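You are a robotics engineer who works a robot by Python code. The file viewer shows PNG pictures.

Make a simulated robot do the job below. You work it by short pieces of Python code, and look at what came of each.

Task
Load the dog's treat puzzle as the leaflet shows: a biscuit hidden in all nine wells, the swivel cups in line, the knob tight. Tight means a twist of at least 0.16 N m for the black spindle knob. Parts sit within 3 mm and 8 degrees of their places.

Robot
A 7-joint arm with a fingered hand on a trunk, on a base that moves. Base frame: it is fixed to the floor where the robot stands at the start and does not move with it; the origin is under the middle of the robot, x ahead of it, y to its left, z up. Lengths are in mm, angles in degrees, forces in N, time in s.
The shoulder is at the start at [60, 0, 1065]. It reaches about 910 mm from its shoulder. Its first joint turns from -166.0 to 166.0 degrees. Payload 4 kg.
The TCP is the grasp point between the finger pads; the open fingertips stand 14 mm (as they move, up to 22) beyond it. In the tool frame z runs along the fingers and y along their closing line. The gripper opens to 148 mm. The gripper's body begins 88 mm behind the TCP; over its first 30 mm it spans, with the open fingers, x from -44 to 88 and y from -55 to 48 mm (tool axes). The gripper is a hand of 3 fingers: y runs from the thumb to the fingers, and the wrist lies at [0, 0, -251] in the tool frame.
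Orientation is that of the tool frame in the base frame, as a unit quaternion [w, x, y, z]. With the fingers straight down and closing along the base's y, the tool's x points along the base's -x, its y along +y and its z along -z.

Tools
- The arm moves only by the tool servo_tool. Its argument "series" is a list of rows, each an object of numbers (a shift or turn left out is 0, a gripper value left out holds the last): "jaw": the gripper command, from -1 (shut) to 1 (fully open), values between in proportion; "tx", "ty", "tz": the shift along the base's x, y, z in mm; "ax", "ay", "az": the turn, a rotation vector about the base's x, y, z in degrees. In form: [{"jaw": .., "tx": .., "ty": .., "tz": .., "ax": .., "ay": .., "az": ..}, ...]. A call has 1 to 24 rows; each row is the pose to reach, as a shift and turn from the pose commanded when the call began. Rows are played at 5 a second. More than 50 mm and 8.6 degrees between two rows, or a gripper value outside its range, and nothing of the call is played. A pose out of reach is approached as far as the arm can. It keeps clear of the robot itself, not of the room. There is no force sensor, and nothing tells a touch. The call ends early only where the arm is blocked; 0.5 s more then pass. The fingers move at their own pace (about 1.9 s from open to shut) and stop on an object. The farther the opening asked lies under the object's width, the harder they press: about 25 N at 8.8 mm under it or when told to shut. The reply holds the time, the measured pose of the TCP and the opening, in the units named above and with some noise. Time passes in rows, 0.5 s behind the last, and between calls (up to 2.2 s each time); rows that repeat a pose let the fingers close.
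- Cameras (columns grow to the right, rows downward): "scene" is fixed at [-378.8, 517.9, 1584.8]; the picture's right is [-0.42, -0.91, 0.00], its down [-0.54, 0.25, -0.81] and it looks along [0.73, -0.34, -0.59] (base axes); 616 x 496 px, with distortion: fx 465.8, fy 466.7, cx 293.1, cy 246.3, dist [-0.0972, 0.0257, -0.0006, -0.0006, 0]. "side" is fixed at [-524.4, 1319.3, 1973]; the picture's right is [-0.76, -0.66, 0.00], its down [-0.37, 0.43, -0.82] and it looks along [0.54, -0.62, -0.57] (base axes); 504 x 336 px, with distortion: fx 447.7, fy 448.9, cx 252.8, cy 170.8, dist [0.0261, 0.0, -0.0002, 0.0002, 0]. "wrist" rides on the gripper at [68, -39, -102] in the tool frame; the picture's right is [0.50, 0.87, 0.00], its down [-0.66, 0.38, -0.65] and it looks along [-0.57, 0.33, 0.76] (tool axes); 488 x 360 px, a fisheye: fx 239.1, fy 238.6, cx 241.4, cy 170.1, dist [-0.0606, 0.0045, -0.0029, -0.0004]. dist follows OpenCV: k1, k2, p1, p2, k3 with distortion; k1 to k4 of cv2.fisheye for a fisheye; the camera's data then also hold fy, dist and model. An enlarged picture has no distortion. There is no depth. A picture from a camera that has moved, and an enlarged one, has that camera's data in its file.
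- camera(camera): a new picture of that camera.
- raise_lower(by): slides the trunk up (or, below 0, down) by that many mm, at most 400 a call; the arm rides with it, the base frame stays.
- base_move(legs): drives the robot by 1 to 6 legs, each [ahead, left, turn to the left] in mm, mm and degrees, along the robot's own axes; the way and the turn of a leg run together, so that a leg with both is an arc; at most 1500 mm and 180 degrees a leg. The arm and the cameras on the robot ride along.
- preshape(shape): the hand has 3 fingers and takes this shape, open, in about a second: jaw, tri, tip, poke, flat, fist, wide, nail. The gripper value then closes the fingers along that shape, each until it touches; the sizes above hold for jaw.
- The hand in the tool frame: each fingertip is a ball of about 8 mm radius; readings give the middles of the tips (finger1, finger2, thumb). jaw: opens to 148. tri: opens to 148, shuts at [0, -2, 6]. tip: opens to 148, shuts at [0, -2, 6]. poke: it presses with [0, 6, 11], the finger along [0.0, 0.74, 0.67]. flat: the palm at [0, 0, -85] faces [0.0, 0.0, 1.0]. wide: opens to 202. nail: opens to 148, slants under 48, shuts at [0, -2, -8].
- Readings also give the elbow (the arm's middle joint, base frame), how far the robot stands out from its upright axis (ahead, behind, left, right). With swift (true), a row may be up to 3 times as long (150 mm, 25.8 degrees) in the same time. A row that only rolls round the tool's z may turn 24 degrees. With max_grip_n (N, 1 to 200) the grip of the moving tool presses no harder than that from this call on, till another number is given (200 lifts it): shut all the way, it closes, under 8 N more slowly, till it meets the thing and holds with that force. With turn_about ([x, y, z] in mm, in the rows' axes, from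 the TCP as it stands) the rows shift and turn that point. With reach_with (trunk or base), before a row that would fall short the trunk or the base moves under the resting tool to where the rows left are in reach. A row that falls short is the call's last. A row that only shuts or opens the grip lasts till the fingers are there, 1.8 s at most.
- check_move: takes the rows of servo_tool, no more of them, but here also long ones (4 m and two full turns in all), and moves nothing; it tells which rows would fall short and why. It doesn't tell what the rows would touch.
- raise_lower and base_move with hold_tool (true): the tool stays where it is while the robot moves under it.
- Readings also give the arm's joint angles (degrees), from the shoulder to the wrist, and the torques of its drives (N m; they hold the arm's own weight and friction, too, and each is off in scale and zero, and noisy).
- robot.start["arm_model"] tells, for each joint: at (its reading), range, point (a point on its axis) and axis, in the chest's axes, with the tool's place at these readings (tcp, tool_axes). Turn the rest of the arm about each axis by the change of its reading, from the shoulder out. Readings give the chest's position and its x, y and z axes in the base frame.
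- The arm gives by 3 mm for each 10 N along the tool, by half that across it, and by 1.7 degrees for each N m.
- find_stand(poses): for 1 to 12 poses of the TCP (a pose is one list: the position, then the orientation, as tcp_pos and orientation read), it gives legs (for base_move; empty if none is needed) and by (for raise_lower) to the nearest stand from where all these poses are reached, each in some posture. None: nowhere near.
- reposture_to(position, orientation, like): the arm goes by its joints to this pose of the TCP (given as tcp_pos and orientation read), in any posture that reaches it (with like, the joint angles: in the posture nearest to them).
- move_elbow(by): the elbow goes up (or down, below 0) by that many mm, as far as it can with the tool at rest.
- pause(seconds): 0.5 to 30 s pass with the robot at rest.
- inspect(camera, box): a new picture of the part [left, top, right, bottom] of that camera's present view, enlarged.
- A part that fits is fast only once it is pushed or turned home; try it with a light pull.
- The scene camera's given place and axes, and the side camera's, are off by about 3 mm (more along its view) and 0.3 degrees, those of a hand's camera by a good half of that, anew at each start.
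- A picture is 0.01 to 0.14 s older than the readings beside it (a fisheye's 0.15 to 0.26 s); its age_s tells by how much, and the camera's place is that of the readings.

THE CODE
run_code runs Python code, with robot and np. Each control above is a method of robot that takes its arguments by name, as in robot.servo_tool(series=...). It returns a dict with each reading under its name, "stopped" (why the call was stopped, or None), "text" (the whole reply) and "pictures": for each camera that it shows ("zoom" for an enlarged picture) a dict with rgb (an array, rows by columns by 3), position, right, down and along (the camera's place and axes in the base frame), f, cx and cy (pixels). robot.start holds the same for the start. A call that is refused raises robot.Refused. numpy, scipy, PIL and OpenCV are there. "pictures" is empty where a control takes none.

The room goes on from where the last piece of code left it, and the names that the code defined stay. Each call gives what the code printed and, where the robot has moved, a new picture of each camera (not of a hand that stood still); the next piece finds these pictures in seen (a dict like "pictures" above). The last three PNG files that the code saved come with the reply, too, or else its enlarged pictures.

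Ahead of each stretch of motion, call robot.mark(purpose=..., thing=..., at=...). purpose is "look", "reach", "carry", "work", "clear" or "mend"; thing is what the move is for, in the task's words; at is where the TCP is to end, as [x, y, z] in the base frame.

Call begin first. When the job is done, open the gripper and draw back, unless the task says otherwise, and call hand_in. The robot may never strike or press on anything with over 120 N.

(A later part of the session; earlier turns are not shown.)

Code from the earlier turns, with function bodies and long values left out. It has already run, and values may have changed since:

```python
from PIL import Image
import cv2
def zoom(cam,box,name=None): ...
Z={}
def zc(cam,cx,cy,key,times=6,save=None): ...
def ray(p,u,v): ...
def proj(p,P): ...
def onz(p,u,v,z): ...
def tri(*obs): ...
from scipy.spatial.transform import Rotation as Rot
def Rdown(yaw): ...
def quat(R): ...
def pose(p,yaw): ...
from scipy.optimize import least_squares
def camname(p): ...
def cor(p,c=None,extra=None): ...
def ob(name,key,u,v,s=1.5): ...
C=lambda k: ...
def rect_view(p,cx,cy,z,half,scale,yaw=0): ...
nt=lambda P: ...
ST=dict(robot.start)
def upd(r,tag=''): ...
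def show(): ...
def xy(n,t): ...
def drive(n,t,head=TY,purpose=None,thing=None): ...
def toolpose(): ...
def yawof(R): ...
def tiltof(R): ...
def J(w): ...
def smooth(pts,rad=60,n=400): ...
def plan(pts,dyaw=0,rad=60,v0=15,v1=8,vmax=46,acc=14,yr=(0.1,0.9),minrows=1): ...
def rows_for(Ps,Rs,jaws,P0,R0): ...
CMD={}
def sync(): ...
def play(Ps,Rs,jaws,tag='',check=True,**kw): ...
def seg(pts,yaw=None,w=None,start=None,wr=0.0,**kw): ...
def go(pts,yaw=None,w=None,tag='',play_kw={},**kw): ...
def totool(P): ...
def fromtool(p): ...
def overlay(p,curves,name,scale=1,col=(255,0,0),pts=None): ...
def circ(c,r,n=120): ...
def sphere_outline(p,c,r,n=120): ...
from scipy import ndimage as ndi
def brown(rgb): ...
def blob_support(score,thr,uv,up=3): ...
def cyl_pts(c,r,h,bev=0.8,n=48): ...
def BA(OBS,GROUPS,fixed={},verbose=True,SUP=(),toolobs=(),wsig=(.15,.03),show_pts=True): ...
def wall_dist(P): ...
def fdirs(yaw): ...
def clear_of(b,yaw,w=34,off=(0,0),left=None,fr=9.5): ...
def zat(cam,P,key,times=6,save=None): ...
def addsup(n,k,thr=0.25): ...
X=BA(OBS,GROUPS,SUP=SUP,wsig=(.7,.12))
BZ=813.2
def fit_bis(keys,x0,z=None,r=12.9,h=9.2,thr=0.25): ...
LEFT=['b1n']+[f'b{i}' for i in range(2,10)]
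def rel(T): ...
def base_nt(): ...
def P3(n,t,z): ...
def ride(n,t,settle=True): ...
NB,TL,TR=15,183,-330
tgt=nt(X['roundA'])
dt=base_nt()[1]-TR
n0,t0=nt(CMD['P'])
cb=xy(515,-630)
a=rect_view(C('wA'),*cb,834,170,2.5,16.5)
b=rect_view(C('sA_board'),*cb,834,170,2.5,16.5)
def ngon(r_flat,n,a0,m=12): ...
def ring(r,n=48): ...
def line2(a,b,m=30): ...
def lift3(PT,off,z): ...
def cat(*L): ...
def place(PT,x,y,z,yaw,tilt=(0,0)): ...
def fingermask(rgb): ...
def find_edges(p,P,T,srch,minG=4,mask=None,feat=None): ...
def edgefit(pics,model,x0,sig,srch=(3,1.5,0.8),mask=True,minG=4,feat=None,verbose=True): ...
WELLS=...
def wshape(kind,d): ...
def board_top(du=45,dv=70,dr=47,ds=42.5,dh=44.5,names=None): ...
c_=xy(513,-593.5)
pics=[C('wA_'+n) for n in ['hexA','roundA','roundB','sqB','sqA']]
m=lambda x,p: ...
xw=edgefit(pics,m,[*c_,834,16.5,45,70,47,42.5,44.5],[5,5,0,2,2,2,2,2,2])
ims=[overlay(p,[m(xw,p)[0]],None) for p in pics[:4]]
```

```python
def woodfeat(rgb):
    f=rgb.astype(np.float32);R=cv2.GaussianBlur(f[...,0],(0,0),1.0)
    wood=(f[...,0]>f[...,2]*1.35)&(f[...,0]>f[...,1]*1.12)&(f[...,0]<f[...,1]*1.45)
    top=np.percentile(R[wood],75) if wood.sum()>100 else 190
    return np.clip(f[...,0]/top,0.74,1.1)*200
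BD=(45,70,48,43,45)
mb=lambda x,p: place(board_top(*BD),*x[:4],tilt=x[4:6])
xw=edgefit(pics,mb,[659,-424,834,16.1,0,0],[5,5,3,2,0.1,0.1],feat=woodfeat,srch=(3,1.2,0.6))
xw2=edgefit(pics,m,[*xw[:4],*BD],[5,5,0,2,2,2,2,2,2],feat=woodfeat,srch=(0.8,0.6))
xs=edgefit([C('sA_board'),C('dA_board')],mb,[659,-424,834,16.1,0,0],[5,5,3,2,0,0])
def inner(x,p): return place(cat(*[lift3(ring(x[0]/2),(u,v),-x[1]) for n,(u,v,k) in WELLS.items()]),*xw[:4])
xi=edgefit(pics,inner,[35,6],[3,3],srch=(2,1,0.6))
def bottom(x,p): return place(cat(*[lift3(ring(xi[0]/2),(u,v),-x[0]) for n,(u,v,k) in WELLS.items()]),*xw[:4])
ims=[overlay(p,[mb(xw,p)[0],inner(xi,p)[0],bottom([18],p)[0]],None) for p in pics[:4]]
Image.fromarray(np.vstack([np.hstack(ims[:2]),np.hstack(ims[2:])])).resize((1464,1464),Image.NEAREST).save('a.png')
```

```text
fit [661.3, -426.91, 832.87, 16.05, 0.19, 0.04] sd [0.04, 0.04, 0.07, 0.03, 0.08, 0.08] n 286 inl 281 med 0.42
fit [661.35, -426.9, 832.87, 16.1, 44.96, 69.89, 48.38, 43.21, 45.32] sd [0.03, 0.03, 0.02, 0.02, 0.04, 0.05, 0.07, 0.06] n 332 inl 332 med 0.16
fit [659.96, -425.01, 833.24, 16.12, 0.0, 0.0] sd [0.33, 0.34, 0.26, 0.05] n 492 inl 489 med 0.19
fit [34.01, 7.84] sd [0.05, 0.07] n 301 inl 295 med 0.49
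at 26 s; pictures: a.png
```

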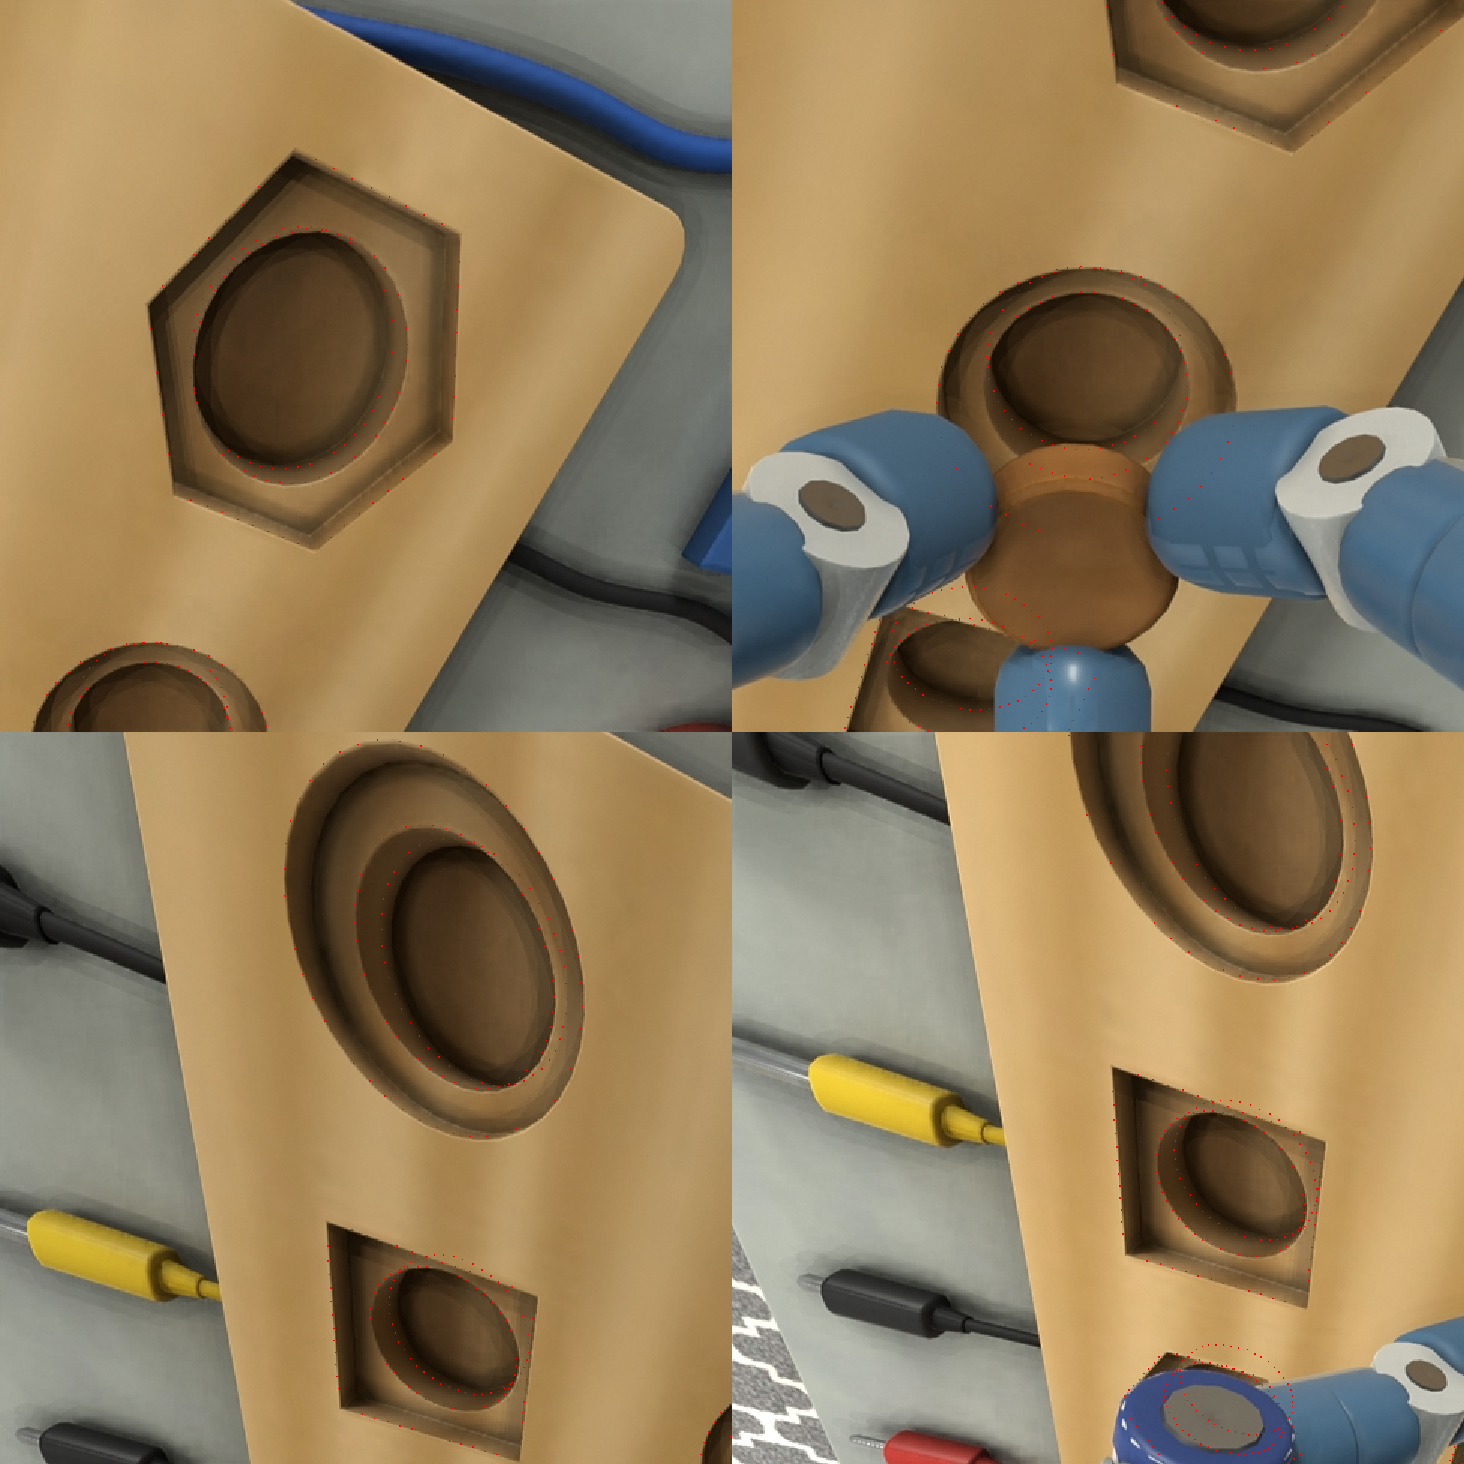

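```python
def arc(r,a0,a1,n=30):
    a=np.radians(np.linspace(a0,a1,n));return r*np.stack([np.cos(a),np.sin(a)],1),np.stack([-np.sin(a),np.cos(a)],1)
def held_biscuit(key,name=None,x0=None):
    Z[key]=zoom('wrist',[200,105,280,185]);p=C(key)
    yaw=yawof(ST['R']);a=-150+yaw  # direction to camera
    def mdl(x,p):
        PT=cat(lift3(arc(12.6,a+75,a+285,44),(0,0),-0.5),lift3(arc(12.7,a-35,a+35,16),(0,0),-8.5),lift3(arc(12.9,a-25,a+25,10),(0,0),-1.0))
        return place(PT,x[0],x[1],x[2],0,tilt=x[3:5])
    c=fromtool([0,0,4.5] if x0 is None else x0)
    x=edgefit([p],mdl,[*c,0,0],[3,3,1.0,3,3],srch=(3,1.5,0.7),minG=2)
    if name: overlay(p,[mdl(x,p)[0]],name,2)
    print('held (tool)',totool(x[:3]),'offset',x[:3]-ST['P'],'tilt',x[3:5]);return x[:3]-ST['P']
off=held_biscuit('wA_h','a.png')
def wellpos(xb,n):
    u,v,k=WELLS[n];return Rot.from_euler('z',xb[3],degrees=True).apply([u,v,0])+xb[:3]
print(wellpos(xw,'roundA'),ST['P'],CMD['P'])
```

```text
fit [697.1, -407.6, 890.52, 1.21, 0.83] sd [0.08, 0.11, 0.19, 0.38, 0.45] n 51 inl 50 med 0.36
held (tool) [ 1.5 -1.5  2.5] offset [-1.7  1.3 -2.5] tilt [1.2 0.8]
[ 704.5 -414.5  832.9] [ 698.8 -408.9  893. ] [ 699.4 -416.5  890. ]
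at 26 s; pictures: a.png
```

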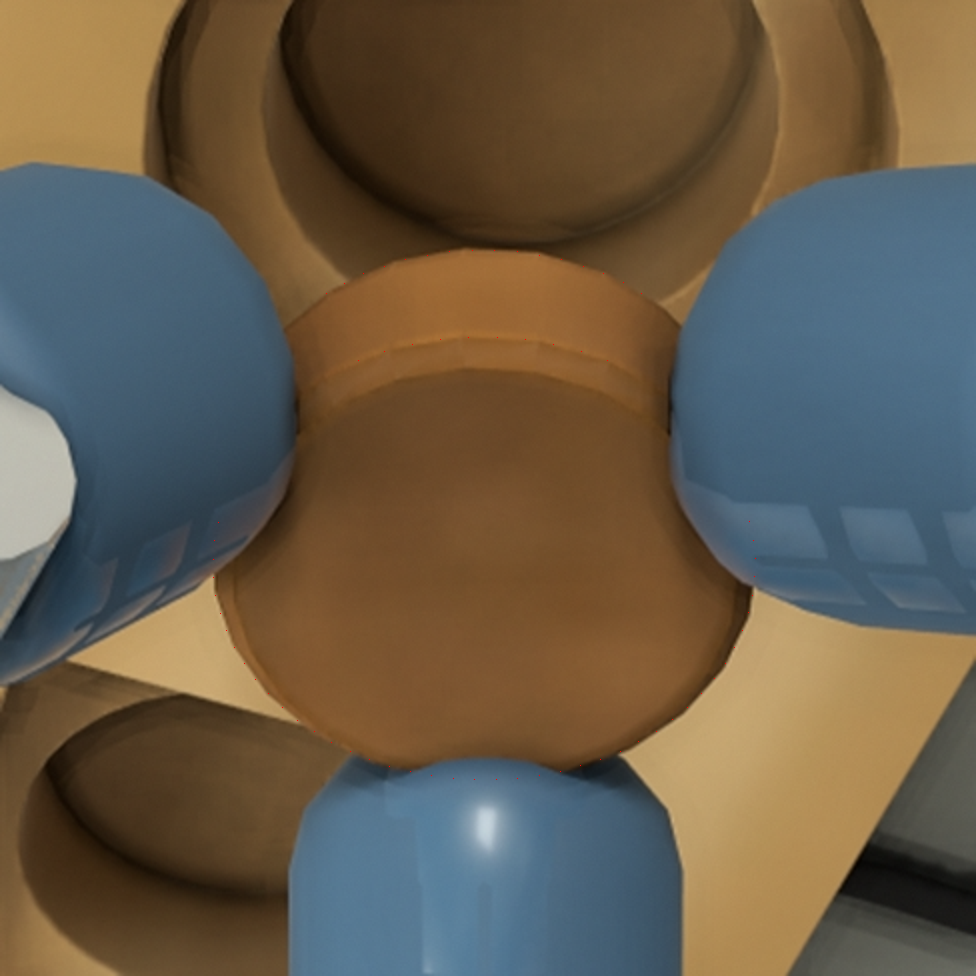

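```python
sync()
T=wellpos(xw,'roundA')-[-1.3,0.8,0]+[0,0,16]
robot.mark(purpose='carry',thing='biscuit',at=[float(a) for a in T])
go([[T[0],T[1],868],T],tag='to well',rad=15,v0=10,v1=3,acc=6);show()
def settle():
    upd(robot.pause(seconds=0.5),'settle');P,R=toolpose();print('settled P',P,'err',np.round(P-CMD['P'],2).tolist(),'yaw %.2f'%yawof(R),'tilt',np.round(tiltof(R)[:2],2).tolist(),'w',ST['gripper_width'],'tips',ST['fingertips'],'tq',ST['joint torques'])
settle()
def board_fit(tag,x0,times=3,names=None,verbose=True,save=None):
    pics=[];wp=cor(ST['wp'])
    for n in (names or WELLS):
        u,v=proj(wp,wellpos(x0,n))
        if 15<u<473 and -10<v<290: zc('wrist',u,v,tag+n,times);pics.append(C(tag+n))
    mb=lambda x,p: place(board_top(*BDW,names=names),*x[:4],tilt=x[4:6])
    x=edgefit(pics,mb,[*x0[:4],0,0],[5,5,3,2,0.05,0.05],feat=woodfeat,srch=(5,2.5,1.2,0.6),verbose=verbose)
    if save:
        Z[tag+'all']=robot.camera(camera='wrist')['pictures']['wrist'];overlay(C(tag+'all'),[mb(x,0)[0]],save,2)
    return x
BDW=(45,70,48.3,43.2,45.3)
xb=board_fit('wB_',xw,save='b.png')
off=held_biscuit('wB_h','a.png');print('miss',ST['P']+off-wellpos(xb,'roundA'))
```

```text
to well rows 5 clock 28.4 P [ 705.5 -414.9  848.5] err [-0.32, 0.36, -0.35] yaw -83.97 tilt [0.16, -0.0] w 27.1 read-cam [ 1.5 -0.6  0.1]
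t 28.4 tcp [707.0, -415.5, 848.6] w 27.1 tips [[16.3, 9.9, 4.0], [-14.6, 9.2, 3.9], [0.5, -19.9, 5.1]] 
 j [2.1, 57.7, -46.1, 79.0, 43.8, 61.6, -45.2] tq [-0.09, -15.02, -4.7, -4.39, 0.04, -0.11, -0.09] 
 base [105.8, -315.0, 16.3] chest [106.9, -311.8, 1069.3] elbow [458.7, -248.8, 1223.9]
settled P [ 705.5 -414.8  848.5] err [-0.35, 0.44, -0.35] yaw -83.98 tilt [0.15, 0.01] w 27.1 tips [[16.3, 9.9, 4.0], [-14.6, 9.2, 3.9], [0.5, -19.9, 5.1]] tq [-0.22, -15.34, -4.91, -4.52, -0.03, -0.06, -0.06]
fit [661.02, -426.14, 833.8, 16.17, 0.1, 0.04] sd [0.03, 0.03, 0.04, 0.02, 0.04, 0.05] n 348 inl 347 med 0.17
fit [703.92, -413.56, 845.85, 1.33, 1.34] sd [0.09, 0.11, 0.2, 0.56, 0.48] n 51 inl 47 med 0.33
held (tool) [ 1.4 -1.4  2.7] offset [-1.6  1.3 -2.7] tilt [1.3 1.3]
miss [-0.3  0.  12.1]
at 29 s; pictures: scene, wrist, side, b.png, a.png
```

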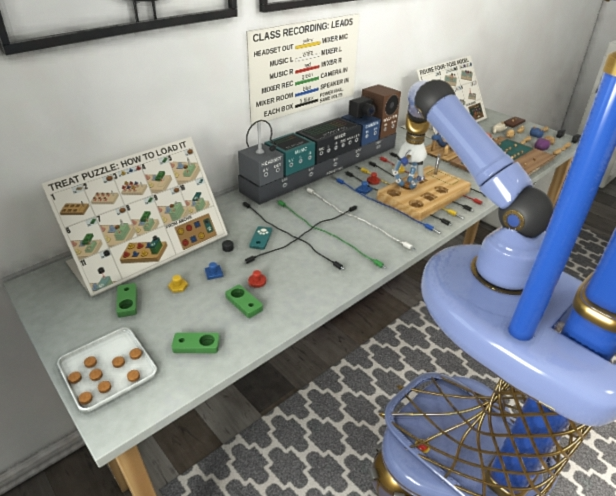

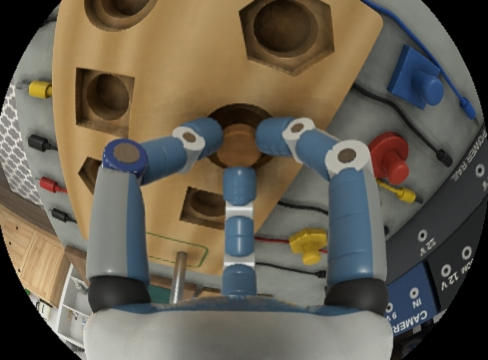

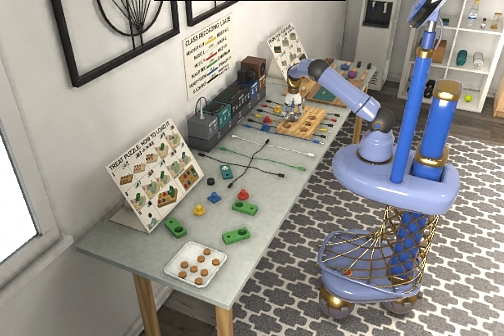

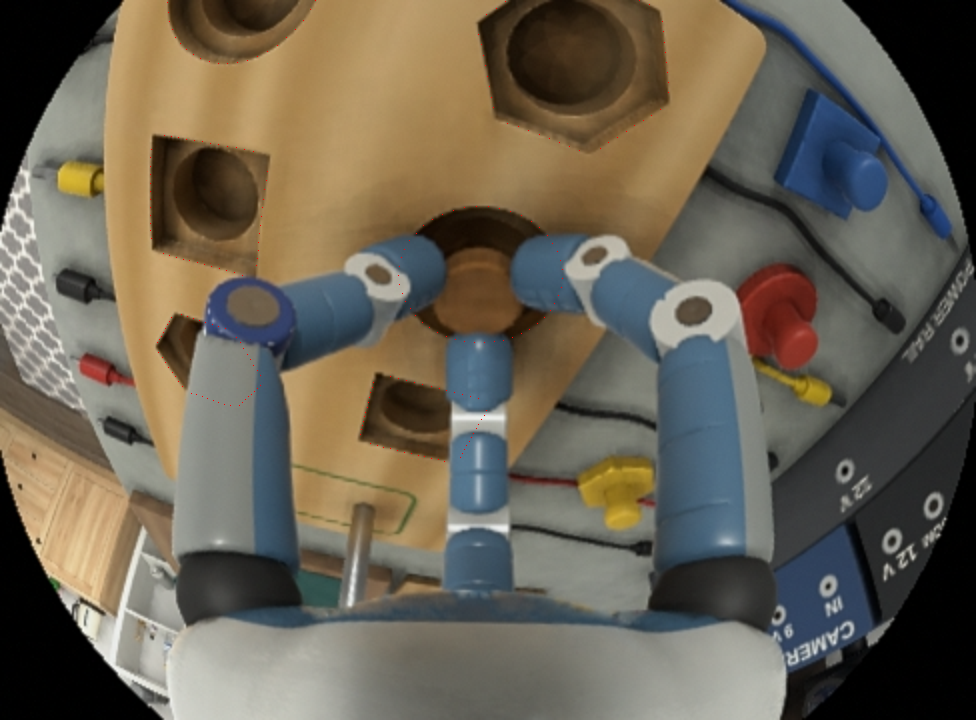

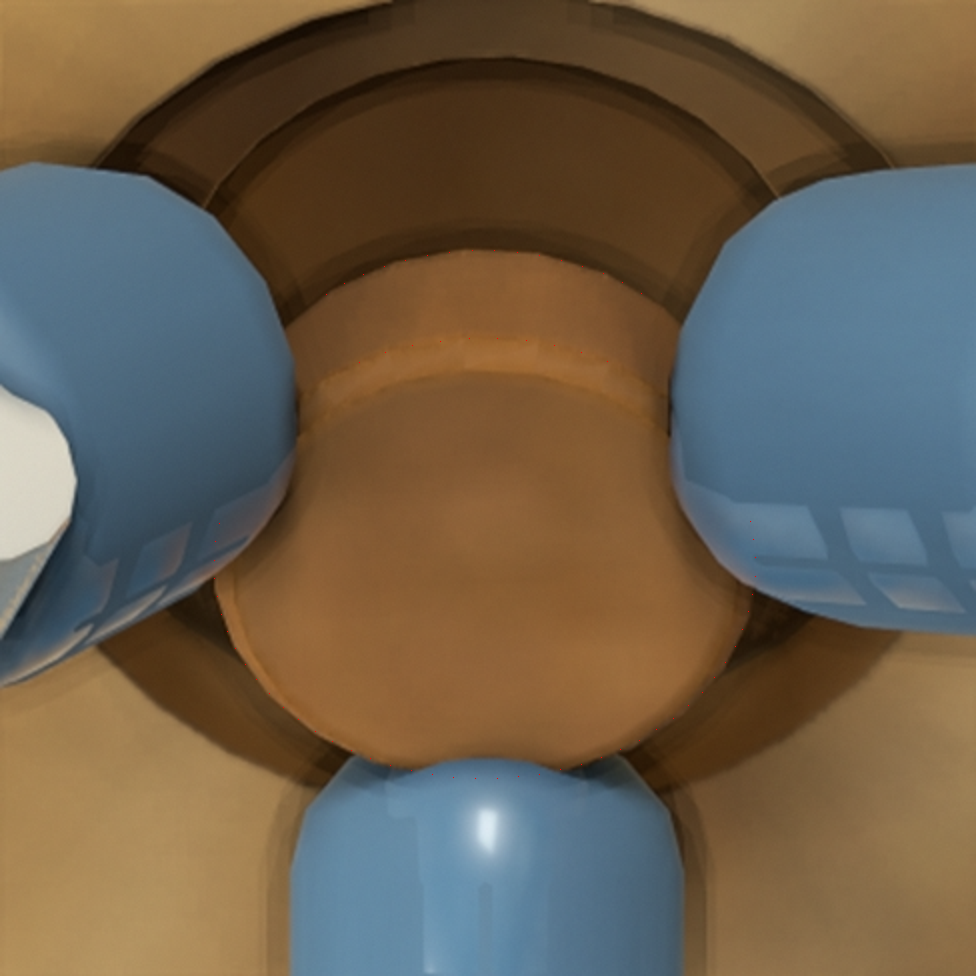

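```python
def best_yaw(b,lo=-150,hi=-30,pref=-84):
    ys=np.arange(lo,hi,2.);cl=np.array([min(min(clear_of(b,y,fr=11)[:2]),6)-0.01*abs(y-pref) for y in ys]);i=int(np.argmax(cl));return float(ys[i]),np.round(clear_of(b,ys[i],fr=11),1)
X['b9']=X['b9']*0+[287.6,660.4,813.2]
for b in LEFT: print(b,best_yaw(b))
def chain(*segs):
    return sum([list(s[0]) for s in segs],[]),sum([list(s[1]) for s in segs],[]),sum([list(s[2]) for s in segs],[])
def endof(s): return (s[0][-1],s[1][-1])
def hold(w,start=None,n=1):
    P,R=start if start else (CMD['P'],CMD['R']);return [P]*n,[R]*n,[J(w)]*n
def swing(start,n,t,z,tb,yaw=None,w=None,zc_=905,up=22,v0=10):
    """from start, rise and swing so that the ride to base t=tb ends at (n,t,z)"""
    bn,bt=base_nt();dt=bt-tb;dn=bn-NB;n0,t0=nt(start[0]);z0=start[0][2];tt=t+dt;sg=np.sign(tt-t0)
    pts=[P3(n0,t0,z0+up),P3(n0-3,t0+sg*30,zc_),P3(min(n0,n+dn)-15,(t0+tt)/2,zc_+3),P3(n+dn,tt,z)]
    return seg(pts,yaw,w,start=start,rad=[15,40,200],v0=v0,v1=12,yr=(0.2,0.9))
nb='b3';yw,_=best_yaw(nb);tn=nt(X[nb])
robot.mark(purpose='clear',thing='biscuit',at=[float(a) for a in CMD['P']])
play(*hold(35),tag='release')
robot.mark(purpose='reach',thing='biscuit',at=[float(X[nb][0]),float(X[nb][1]),880.])
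play(*swing((CMD['P'],CMD['R']),tn[0],tn[1],875,TL,yaw=yw),tag='swing');show()
ride(NB,TL);show()
zc('scene',425,192,'tmp',6,'a.png');zc('side',300,122,'tmp',6,'b.png');
```

```text
b2 (-44.0, array([-9.5, -9.5,  4. ]))
b3 (-60.0, array([25.5,  5. ,  4. ]))
b4 (-136.0, array([-2.6,  7.2,  4. ]))
b5 (-116.0, array([12.9,  1.3,  4. ]))
b6 (-106.0, array([30.7,  0.2,  4. ]))
b7 (-104.0, array([-1.9, -1.8,  4. ]))
b8 (-106.0, array([-8.1,  0.4,  4. ]))
b9 (-100.0, array([-10.2,  -7.5,   4. ]))
release rows 1 clock 30.2 P [ 706.2 -415.7  848.7] err [0.36, -0.44, -0.16] yaw -83.90 tilt [0.13, 0.05] w 34.2 read-cam [-0.   0.2 -0. ]
swing rows 16 clock 33.9 P [499.9  87.8 873. ] err [0.81, -1.84, -1.95] yaw -60.23 tilt [-0.21, -0.08] w 34.8 read-cam [0.1 0.8 0.1]
t 33.9 tcp [500.0, 88.6, 873.1] w 34.8 tips [[22.1, 13.3, 5.3], [-20.8, 13.4, 6.5], [-0.2, -25.2, 6.4]] 
 j [-62.4, 47.9, -44.7, 91.4, 38.0, 57.0, -7.5] tq [0.05, -13.79, -4.07, -4.47, 0.07, -0.15, -0.09] 
 base [105.8, -315.0, 16.3] chest [106.7, -311.6, 1068.9] elbow [237.9, -36.1, 1268.6]
base n,t,h [ 19.  186.6] 16.1 clock 37.8
after ride P [354.7 584.8 878.2] nt [506.1 460. ] err [-5.37, -2.59, 3.2] yaw -60.35 cmd -60.20 tilt [-0.09, -0.2] read-cam [-1.1  2.2 -0.9] w 34.8
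t 38.3 tcp [353.6, 587.0, 877.3] w 34.8 tips [[22.1, 13.3, 5.3], [-20.8, 13.4, 6.5], [-0.2, -25.2, 6.4]] 
 j [-62.5, 47.4, -44.8, 91.3, 37.7, 57.3, -7.3] tq [0.01, -13.14, -4.2, -4.95, 0.01, 0.01, -0.07] 
 base [-34.7, 184.1, 16.1] chest [-38.6, 185.1, 1069.9] elbow [94.9, 456.1, 1271.7]
at 38 s; pictures: scene, wrist, side, a.png, b.png
```

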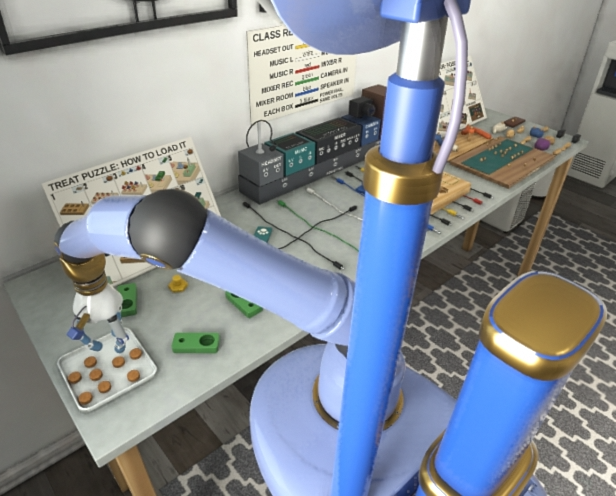

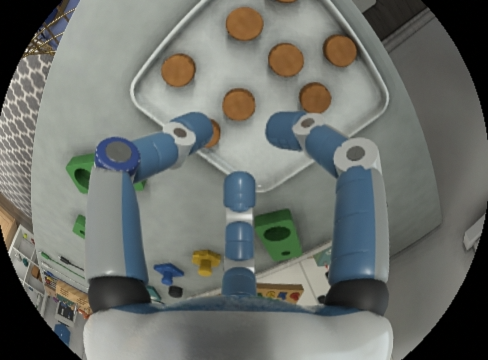

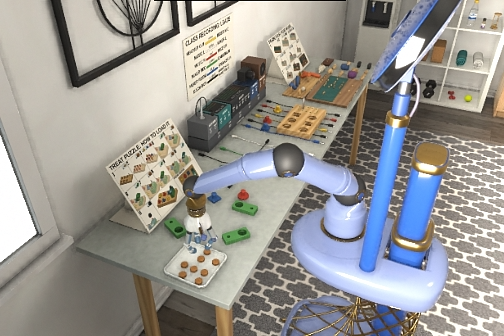

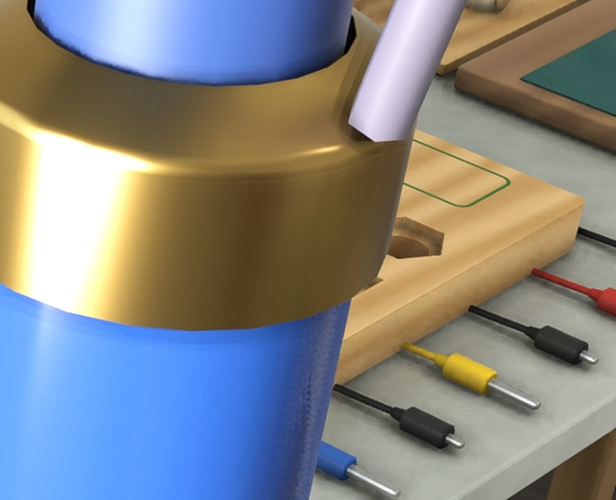

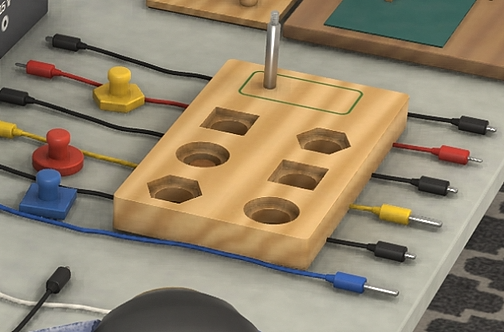

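```python
CNT=[0]
def key(s): CNT[0]+=1;return f'{s}{CNT[0]}'
def survey_tray(verbose=True):
    """biscuits in the present wrist frame; returns dict and the frame's shift against the map"""
    wp=cor(ST['wp']);M={};K={}
    for n in LEFT:
        u,v=proj(wp,X[n])
        if 30<u<458 and 12<v<200:
            k=key('wb');zc('wrist',u,v,k,5);c,e=fit_bis(k,X[n])
            if c is not None and e<0.8: M[n]=c;K[n]=k
            if verbose: print(n,c if c is None else c-X[n],round(e,2))
    zt=np.median([c[2] for c in M.values()]) if M else BZ
    zt=0.6*zt+0.4*BZ if len(M)<3 else zt
    M={n:fit_bis(K[n],X[n],zt)[0] for n in M}
    return M,zt
def centred_check(save='a.png'):
    k=key('wc');Z[k]=zoom('wrist',[175,85,305,205],save);c,e=fit_bis(k,fromtool([0,0,5]),None)
    print('between tips:',None if c is None else totool(c),round(e,2));return c,e
def descend_bis(b,off=(0,0),yaw=None,w=None,dz=3.5):
    sync();M,zt=survey_tray();assert b in M,'not found'
    T=M[b]+[off[0],off[1],dz];print('zt',zt,'T',T,'hand',ST['P'])
    robot.mark(purpose='reach',thing='biscuit',at=[float(a) for a in T])
    go([[T[0],T[1],T[2]+32],T],yaw=yaw,w=w,tag='down '+b,rad=15,v0=12,v1=4,acc=7,yr=(0,0.6));show()
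    return centred_check()
descend_bis('b3');
```

```text
b2 None 99
b3 [-0.6 -1.4 -0.2] 0.23
b4 [-0.6 -1.5 -0.7] 0.27
b5 [-0.3 -1.3 -0.7] 0.64
b6 [-0.5 -1.2 -0.7] 0.21
b7 [-0.6 -1.3 -0.2] 0.22
b8 [-1.1 -1.7  1.2] 0.84
zt 812.5018497446712 T [355.3 582.9 816. ] hand [354.7 584.8 878.2]
down b3 rows 5 clock 39.5 P [353.8 582.9 818.2] err [-1.49, -0.02, 2.17] yaw -60.34 tilt [-0.1, -0.0] w 35.5 read-cam [0.8 1.7 1.3]
t 39.5 tcp [354.6, 584.6, 819.5] w 35.5 tips [[21.9, 12.6, 4.6], [-20.8, 13.4, 6.5], [-0.2, -25.2, 6.4]] 
 j [-59.6, 52.5, -40.0, 92.5, 40.9, 50.7, -9.7] tq [0.32, -10.36, -2.58, -3.21, 0.14, -0.55, -0.08] 
 base [-34.7, 183.9, 16.1] chest [-39.9, 184.9, 1069.9] elbow [111.7, 470.2, 1245.2]
between tips: [0.8 0.5 9. ] 0.26
at 40 s; pictures: scene, wrist, side, a.png
```

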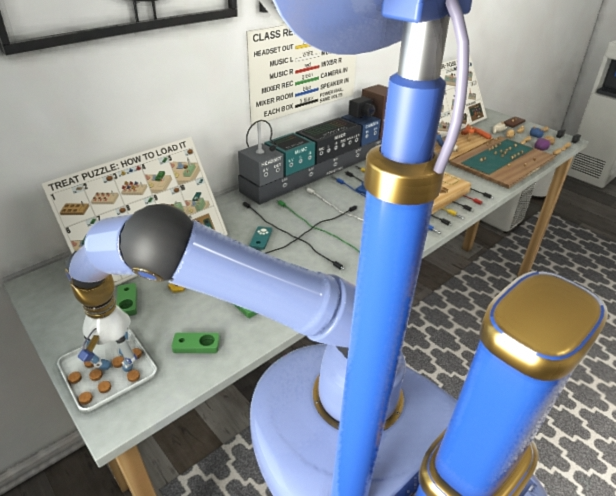

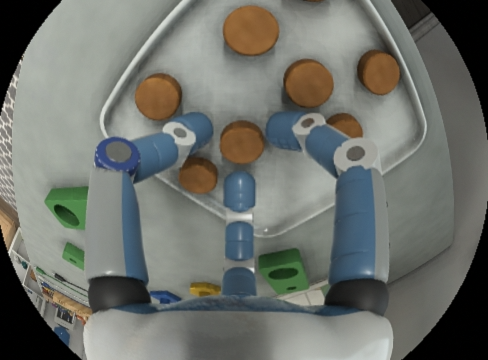

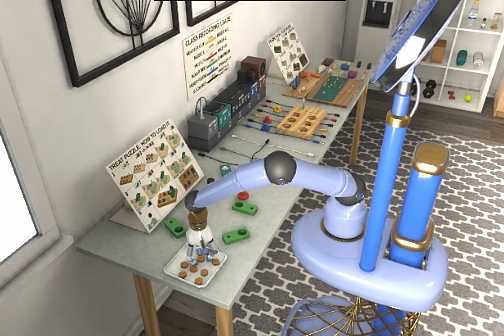

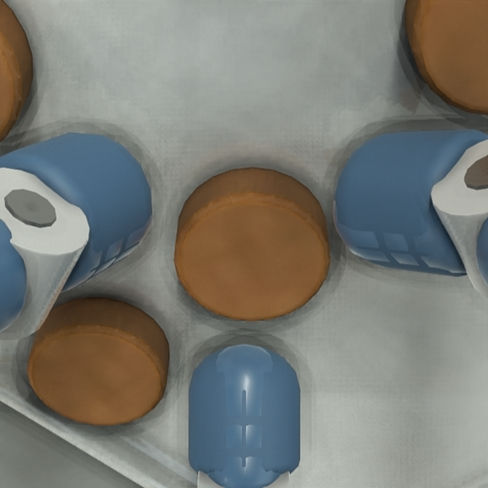

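```python
def pinch(dz=0.8,force=5,n=3,save='a.png'):
    P=CMD['P']+[0,0,dz];R=CMD['R']
    play([P]*n,[R]*n,[-1]*n,tag='pinch',max_grip_n=force);t=np.array(ST['fingertips']);print('tips',t.tolist(),'r',np.hypot(t[:,0],t[:,1]),'tq',ST['joint torques'])
    Z['tmp']=zoom('wrist',[185,95,295,205],save)
pinch()
```

```text
pinch rows 3 clock 40.6 P [353.7 585.4 818.4] err [-1.63, 2.47, 1.61] yaw -60.18 tilt [-0.1, -0.03] w 21.9 read-cam [-0.3 -0.8  0.4]
tips [[17.2, 10.1, 6.9], [-17.2, 9.2, 6.7], [0.0, -18.2, 5.7]] r [19.9 19.5 18.2] tq [0.64, -11.8, -3.25, -2.95, -0.01, -0.38, -0.09]
at 41 s; pictures: scene, wrist, side, a.png
```

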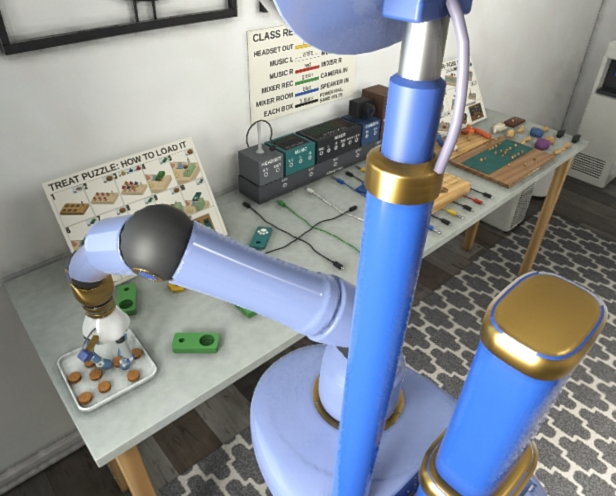

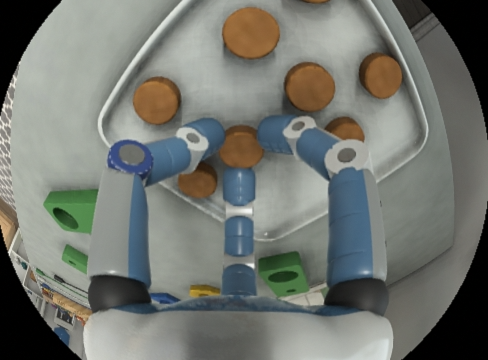

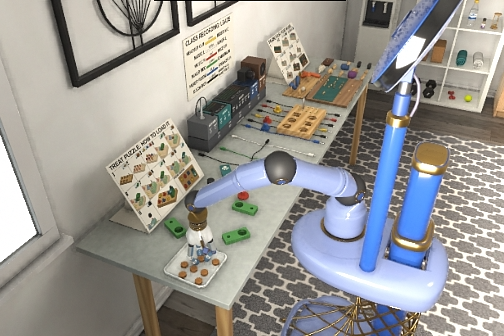

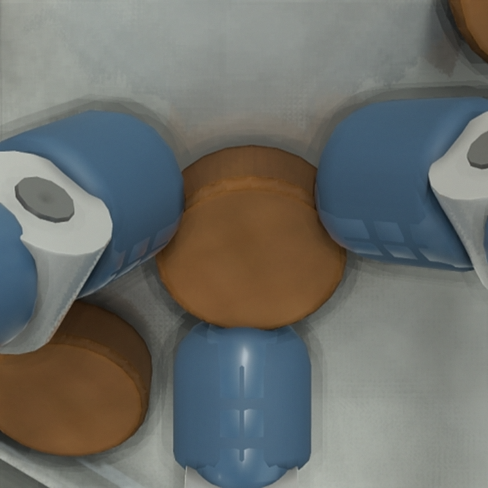

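```python
def has_bis():
    p=cor(ST['wp']);u,v=proj(p,fromtool([0,0,5]));s=brown(p['rgb'][int(v)-6:int(v)+7,int(u)-6:int(u)+7]).mean();t=np.array(ST['fingertips']);r=np.hypot(t[:,0],t[:,1])
    print('brown %.2f'%s,'r',r,'tipz',t[:,2]);return s>0.3 and r.mean()>15
BOARD=np.array([661.1,-426.5,833.3,16.1])
def lift_rows(zs=(3,8,16,25,33)):
    P,R=CMD['P'],CMD['R'];return [P+[0,0,z] for z in zs],[R]*len(zs),[None]*len(zs)
def carry_to(T,yaw=None,tb=None,zh=885,check=True,thing='biscuit'):
    tb=TR if tb is None else tb;tn=nt(T)
    robot.mark(purpose='carry',thing=thing,at=[float(T[0]),float(T[1]),float(zh)])
    L=lift_rows()
    if check:
        play(*L,tag='lift');assert has_bis()
        play(*swing(endof(L),tn[0],tn[1],zh-4,tb,yaw=yaw,up=15,v0=14),tag='swing')
    else:
        play(*chain(L,swing(endof(L),tn[0],tn[1],zh-4,tb,yaw=yaw,up=15,v0=16)),tag='lift+swing')
    assert has_bis()
    ride(NB,tb);assert has_bis()
LEFT.remove('b3')
carry_to(wellpos(BOARD,'sqA')+[0,10,0],yaw=-84)
xb=board_fit(key('wB'),BOARD,save='b.png');off=held_biscuit(key('wh'),'a.png')
```

```text
lift rows 5 clock 42.0 P [354.5 584.2 849.5] err [-0.82, 1.3, -0.26] yaw -60.29 tilt [-0.06, -0.25] w 21.9 read-cam [ 0.7 -0.   0.3]
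brown 0.43 r [18.3 18.6 16.7] tipz [4.9 6.3 4.6]
swing rows 17 clock 45.9 P [581.6  26.2 880.1] err [0.62, 1.38, -0.88] yaw -83.53 tilt [-0.12, 0.25] w 20.5 read-cam [-1.2  0.1  0.6]
brown 0.45 r [18.3 18.6 17.5] tipz [4.9 6.3 6.4]
base n,t,h [  14.  -318.9] 16.0 clock 49.4
after ride P [ 724.4 -465.5  886.3] nt [ 562.4 -652.1] err [5.18, -3.57, 5.25] yaw -84.44 cmd -84.10 tilt [0.06, -0.02] read-cam [-2.1 -1.4 -0.2] w 20.9
brown 0.46 r [18.5 18.4 17.5] tipz [5.1 5.  6.4]
fit [663.33, -425.18, 833.38, 16.03, 0.25, 0.0] sd [0.04, 0.03, 0.09, 0.03, 0.1, 0.05] n 303 inl 303 med 0.22
fit [725.7, -466.01, 881.75, 4.97, 2.59] sd [0.17, 0.23, 0.36, 0.49, 0.49] n 50 inl 37 med 0.78
held (tool) [-0.7  1.2  4.5] offset [ 1.3 -0.5 -4.5] tilt [5.  2.6]
at 50 s; pictures: scene, wrist, side, b.png, a.png
```

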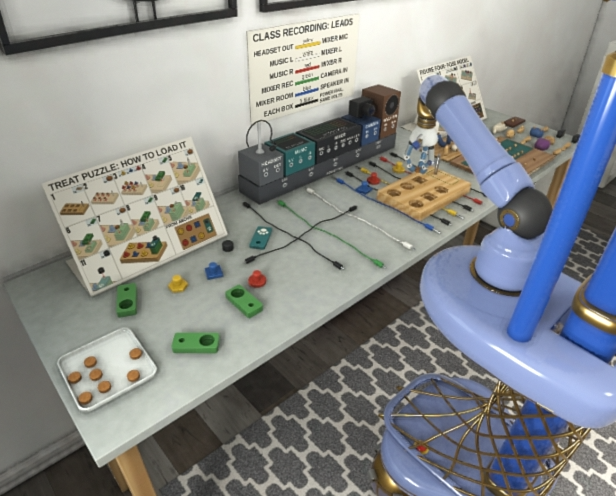

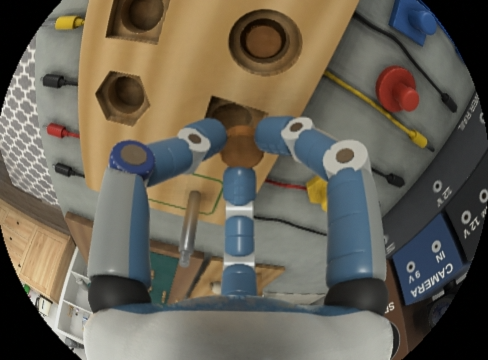

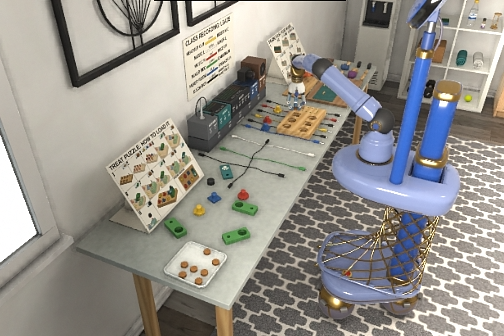

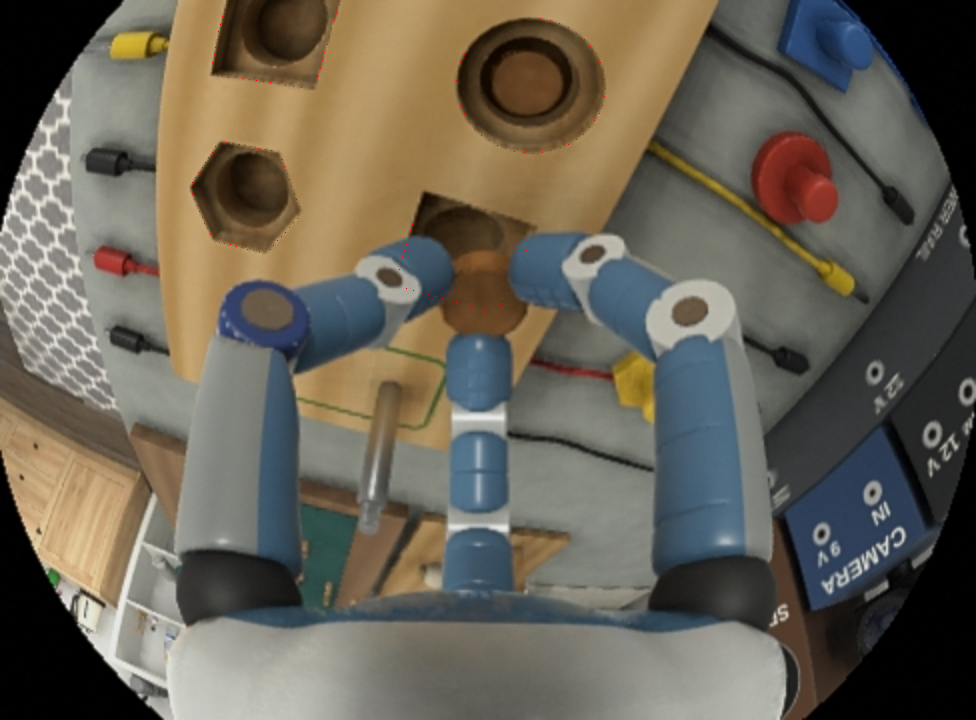

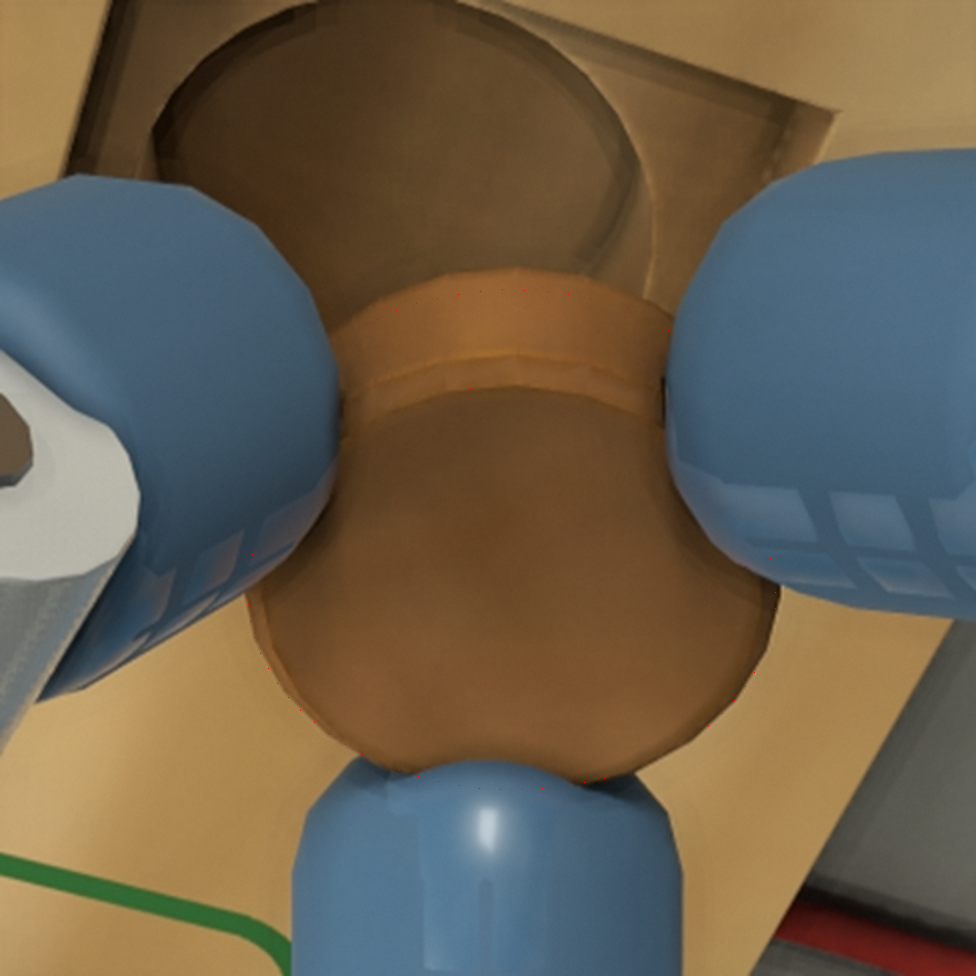

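```python
def held_biscuit(k,name=None,x0=None,box=(200,105,280,185)):
    Z[k]=zoom('wrist',list(box));p=C(k)
    yaw=yawof(ST['R']);a=-150+yaw
    def mdl(x,p):
        PT=cat(lift3(arc(12.7,a+70,a+290,50),(0,0),-0.7),lift3(arc(12.7,a-40,a+40,20),(0,0),-8.6))
        return place(PT,x[0],x[1],x[2],0,tilt=x[3:5])
    c=fromtool([0,0,4] if x0 is None else x0)
    def bf(rgb):
        f=rgb.astype(np.float32)+1;return np.clip((f[...,0]-f[...,1])/(f[...,0]+f[...,1]),0.05,0.25)*600
    x=edgefit([p],mdl,[*c,0,0],[3,3,0.3,0.5,0.5],srch=(3.5,1.8,0.8),minG=2,feat=bf)
    if name: overlay(p,[mdl(x,p)[0]],name,2)
    print('held (tool)',totool(x[:3]),'offset',x[:3]-ST['P']);return x[:3]-ST['P']
def lower_bis(T,off,dz=15.5):
    sync();T=np.array(T)-[off[0],off[1],0]+[0,0,dz]
    robot.mark(purpose='carry',thing='biscuit',at=[float(a) for a in T])
    go([[T[0],T[1],T[2]+18],T],tag='to well',rad=15,v0=10,v1=3,acc=6)
    print('miss',ST['P']-T,'tq',ST['joint torques']);return ST['P']-T
def release_and_go(Tn,yaw,w=35,tb=None,zh=875,thing='biscuit',last='biscuit',w2=None,up=22,zc_=905):
    tb=TL if tb is None else tb;tn=nt(Tn)
    H=hold(w);S=swing(endof(H),tn[0],tn[1],zh,tb,yaw=yaw,up=up,zc_=zc_)
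    if w2 is not None: S=(S[0],S[1],[J(w2) if i>=4 else None for i in range(len(S[0]))])
    robot.mark(purpose='clear',thing=last,at=[float(a) for a in S[0][-1]])
    play(*chain(H,S),tag='release+swing')
    robot.mark(purpose='reach',thing=thing,at=[float(Tn[0]),float(Tn[1]),float(zh)])
    ride(NB,tb)
off=held_biscuit(key('wh'),'a.png')
miss=lower_bis(wellpos(xb,'sqA'),off)
assert np.hypot(*miss[:2])<2.2
for b in LEFT: print(b,best_yaw(b))
release_and_go(X['b5'],best_yaw('b5')[0])
zc('side',300,122,'tmp',6,'b.png');
```

```text
fit [724.75, -464.8, 882.31, -0.05, -1.53] sd [0.08, 0.09, 0.17, 0.43, 0.7] n 45 inl 45 med 0.29
held (tool) [0.6 0.4 3.9] offset [ 0.3  0.7 -3.9]
to well rows 5 clock 51.2 P [ 724.4 -482.7  847.8] err [-1.21, -2.0, -1.13] yaw -84.27 tilt [-0.03, 0.11] w 20.6 read-cam [-1.7  1.  -0.3]
miss [-1.2 -2.  -1.1] tq [-0.48, -16.88, -4.44, -4.41, 0.0, -0.15, -0.1]
Traceback (most recent call last):
  File "code42", line 28, in <module>
    assert np.hypot(*miss[:2])<2.2
           ^^^^^^^^^^^^^^^^^^^^^^^
AssertionError
at 51 s; pictures: scene, wrist, side, a.png
```

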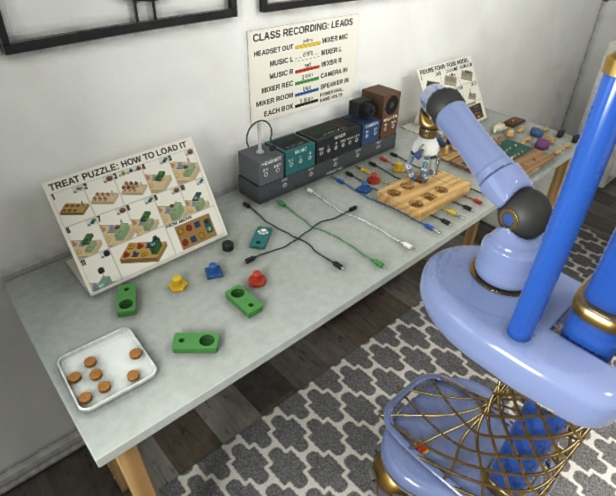

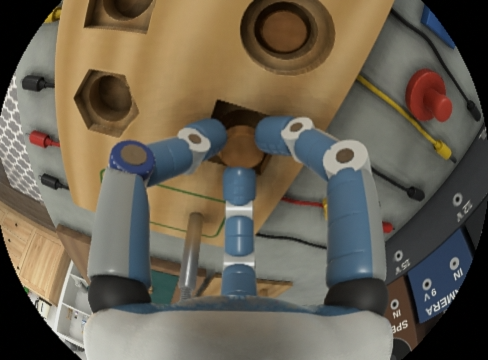

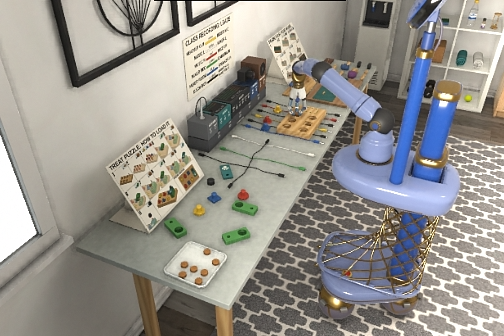

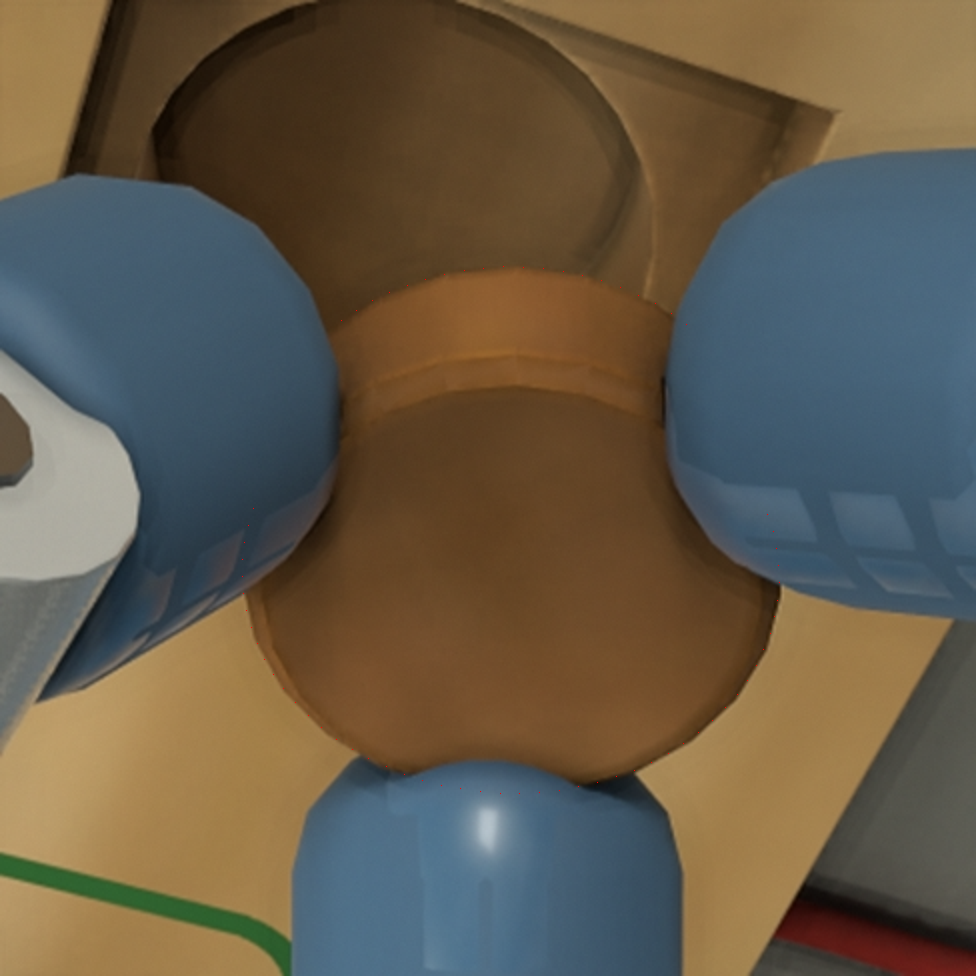

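```python
xb=board_fit(key('wB'),xb,save='b.png');off=held_biscuit(key('wh'));print('miss',ST['P']+off-wellpos(xb,'sqA'))
```

```text
fit [661.83, -427.63, 831.59, 16.19, 0.13, -0.01] sd [0.04, 0.03, 0.07, 0.03, 0.1, 0.05] n 226 inl 224 med 0.14
fit [724.62, -481.8, 844.36, -0.12, -0.07] sd [0.09, 0.12, 0.21, 0.49, 0.43] n 45 inl 40 med 0.53
held (tool) [0.9 0.3 3.4] offset [ 0.2  0.9 -3.4]
miss [ 0.1  0.5 12.8]
at 51 s; pictures: b.png
```

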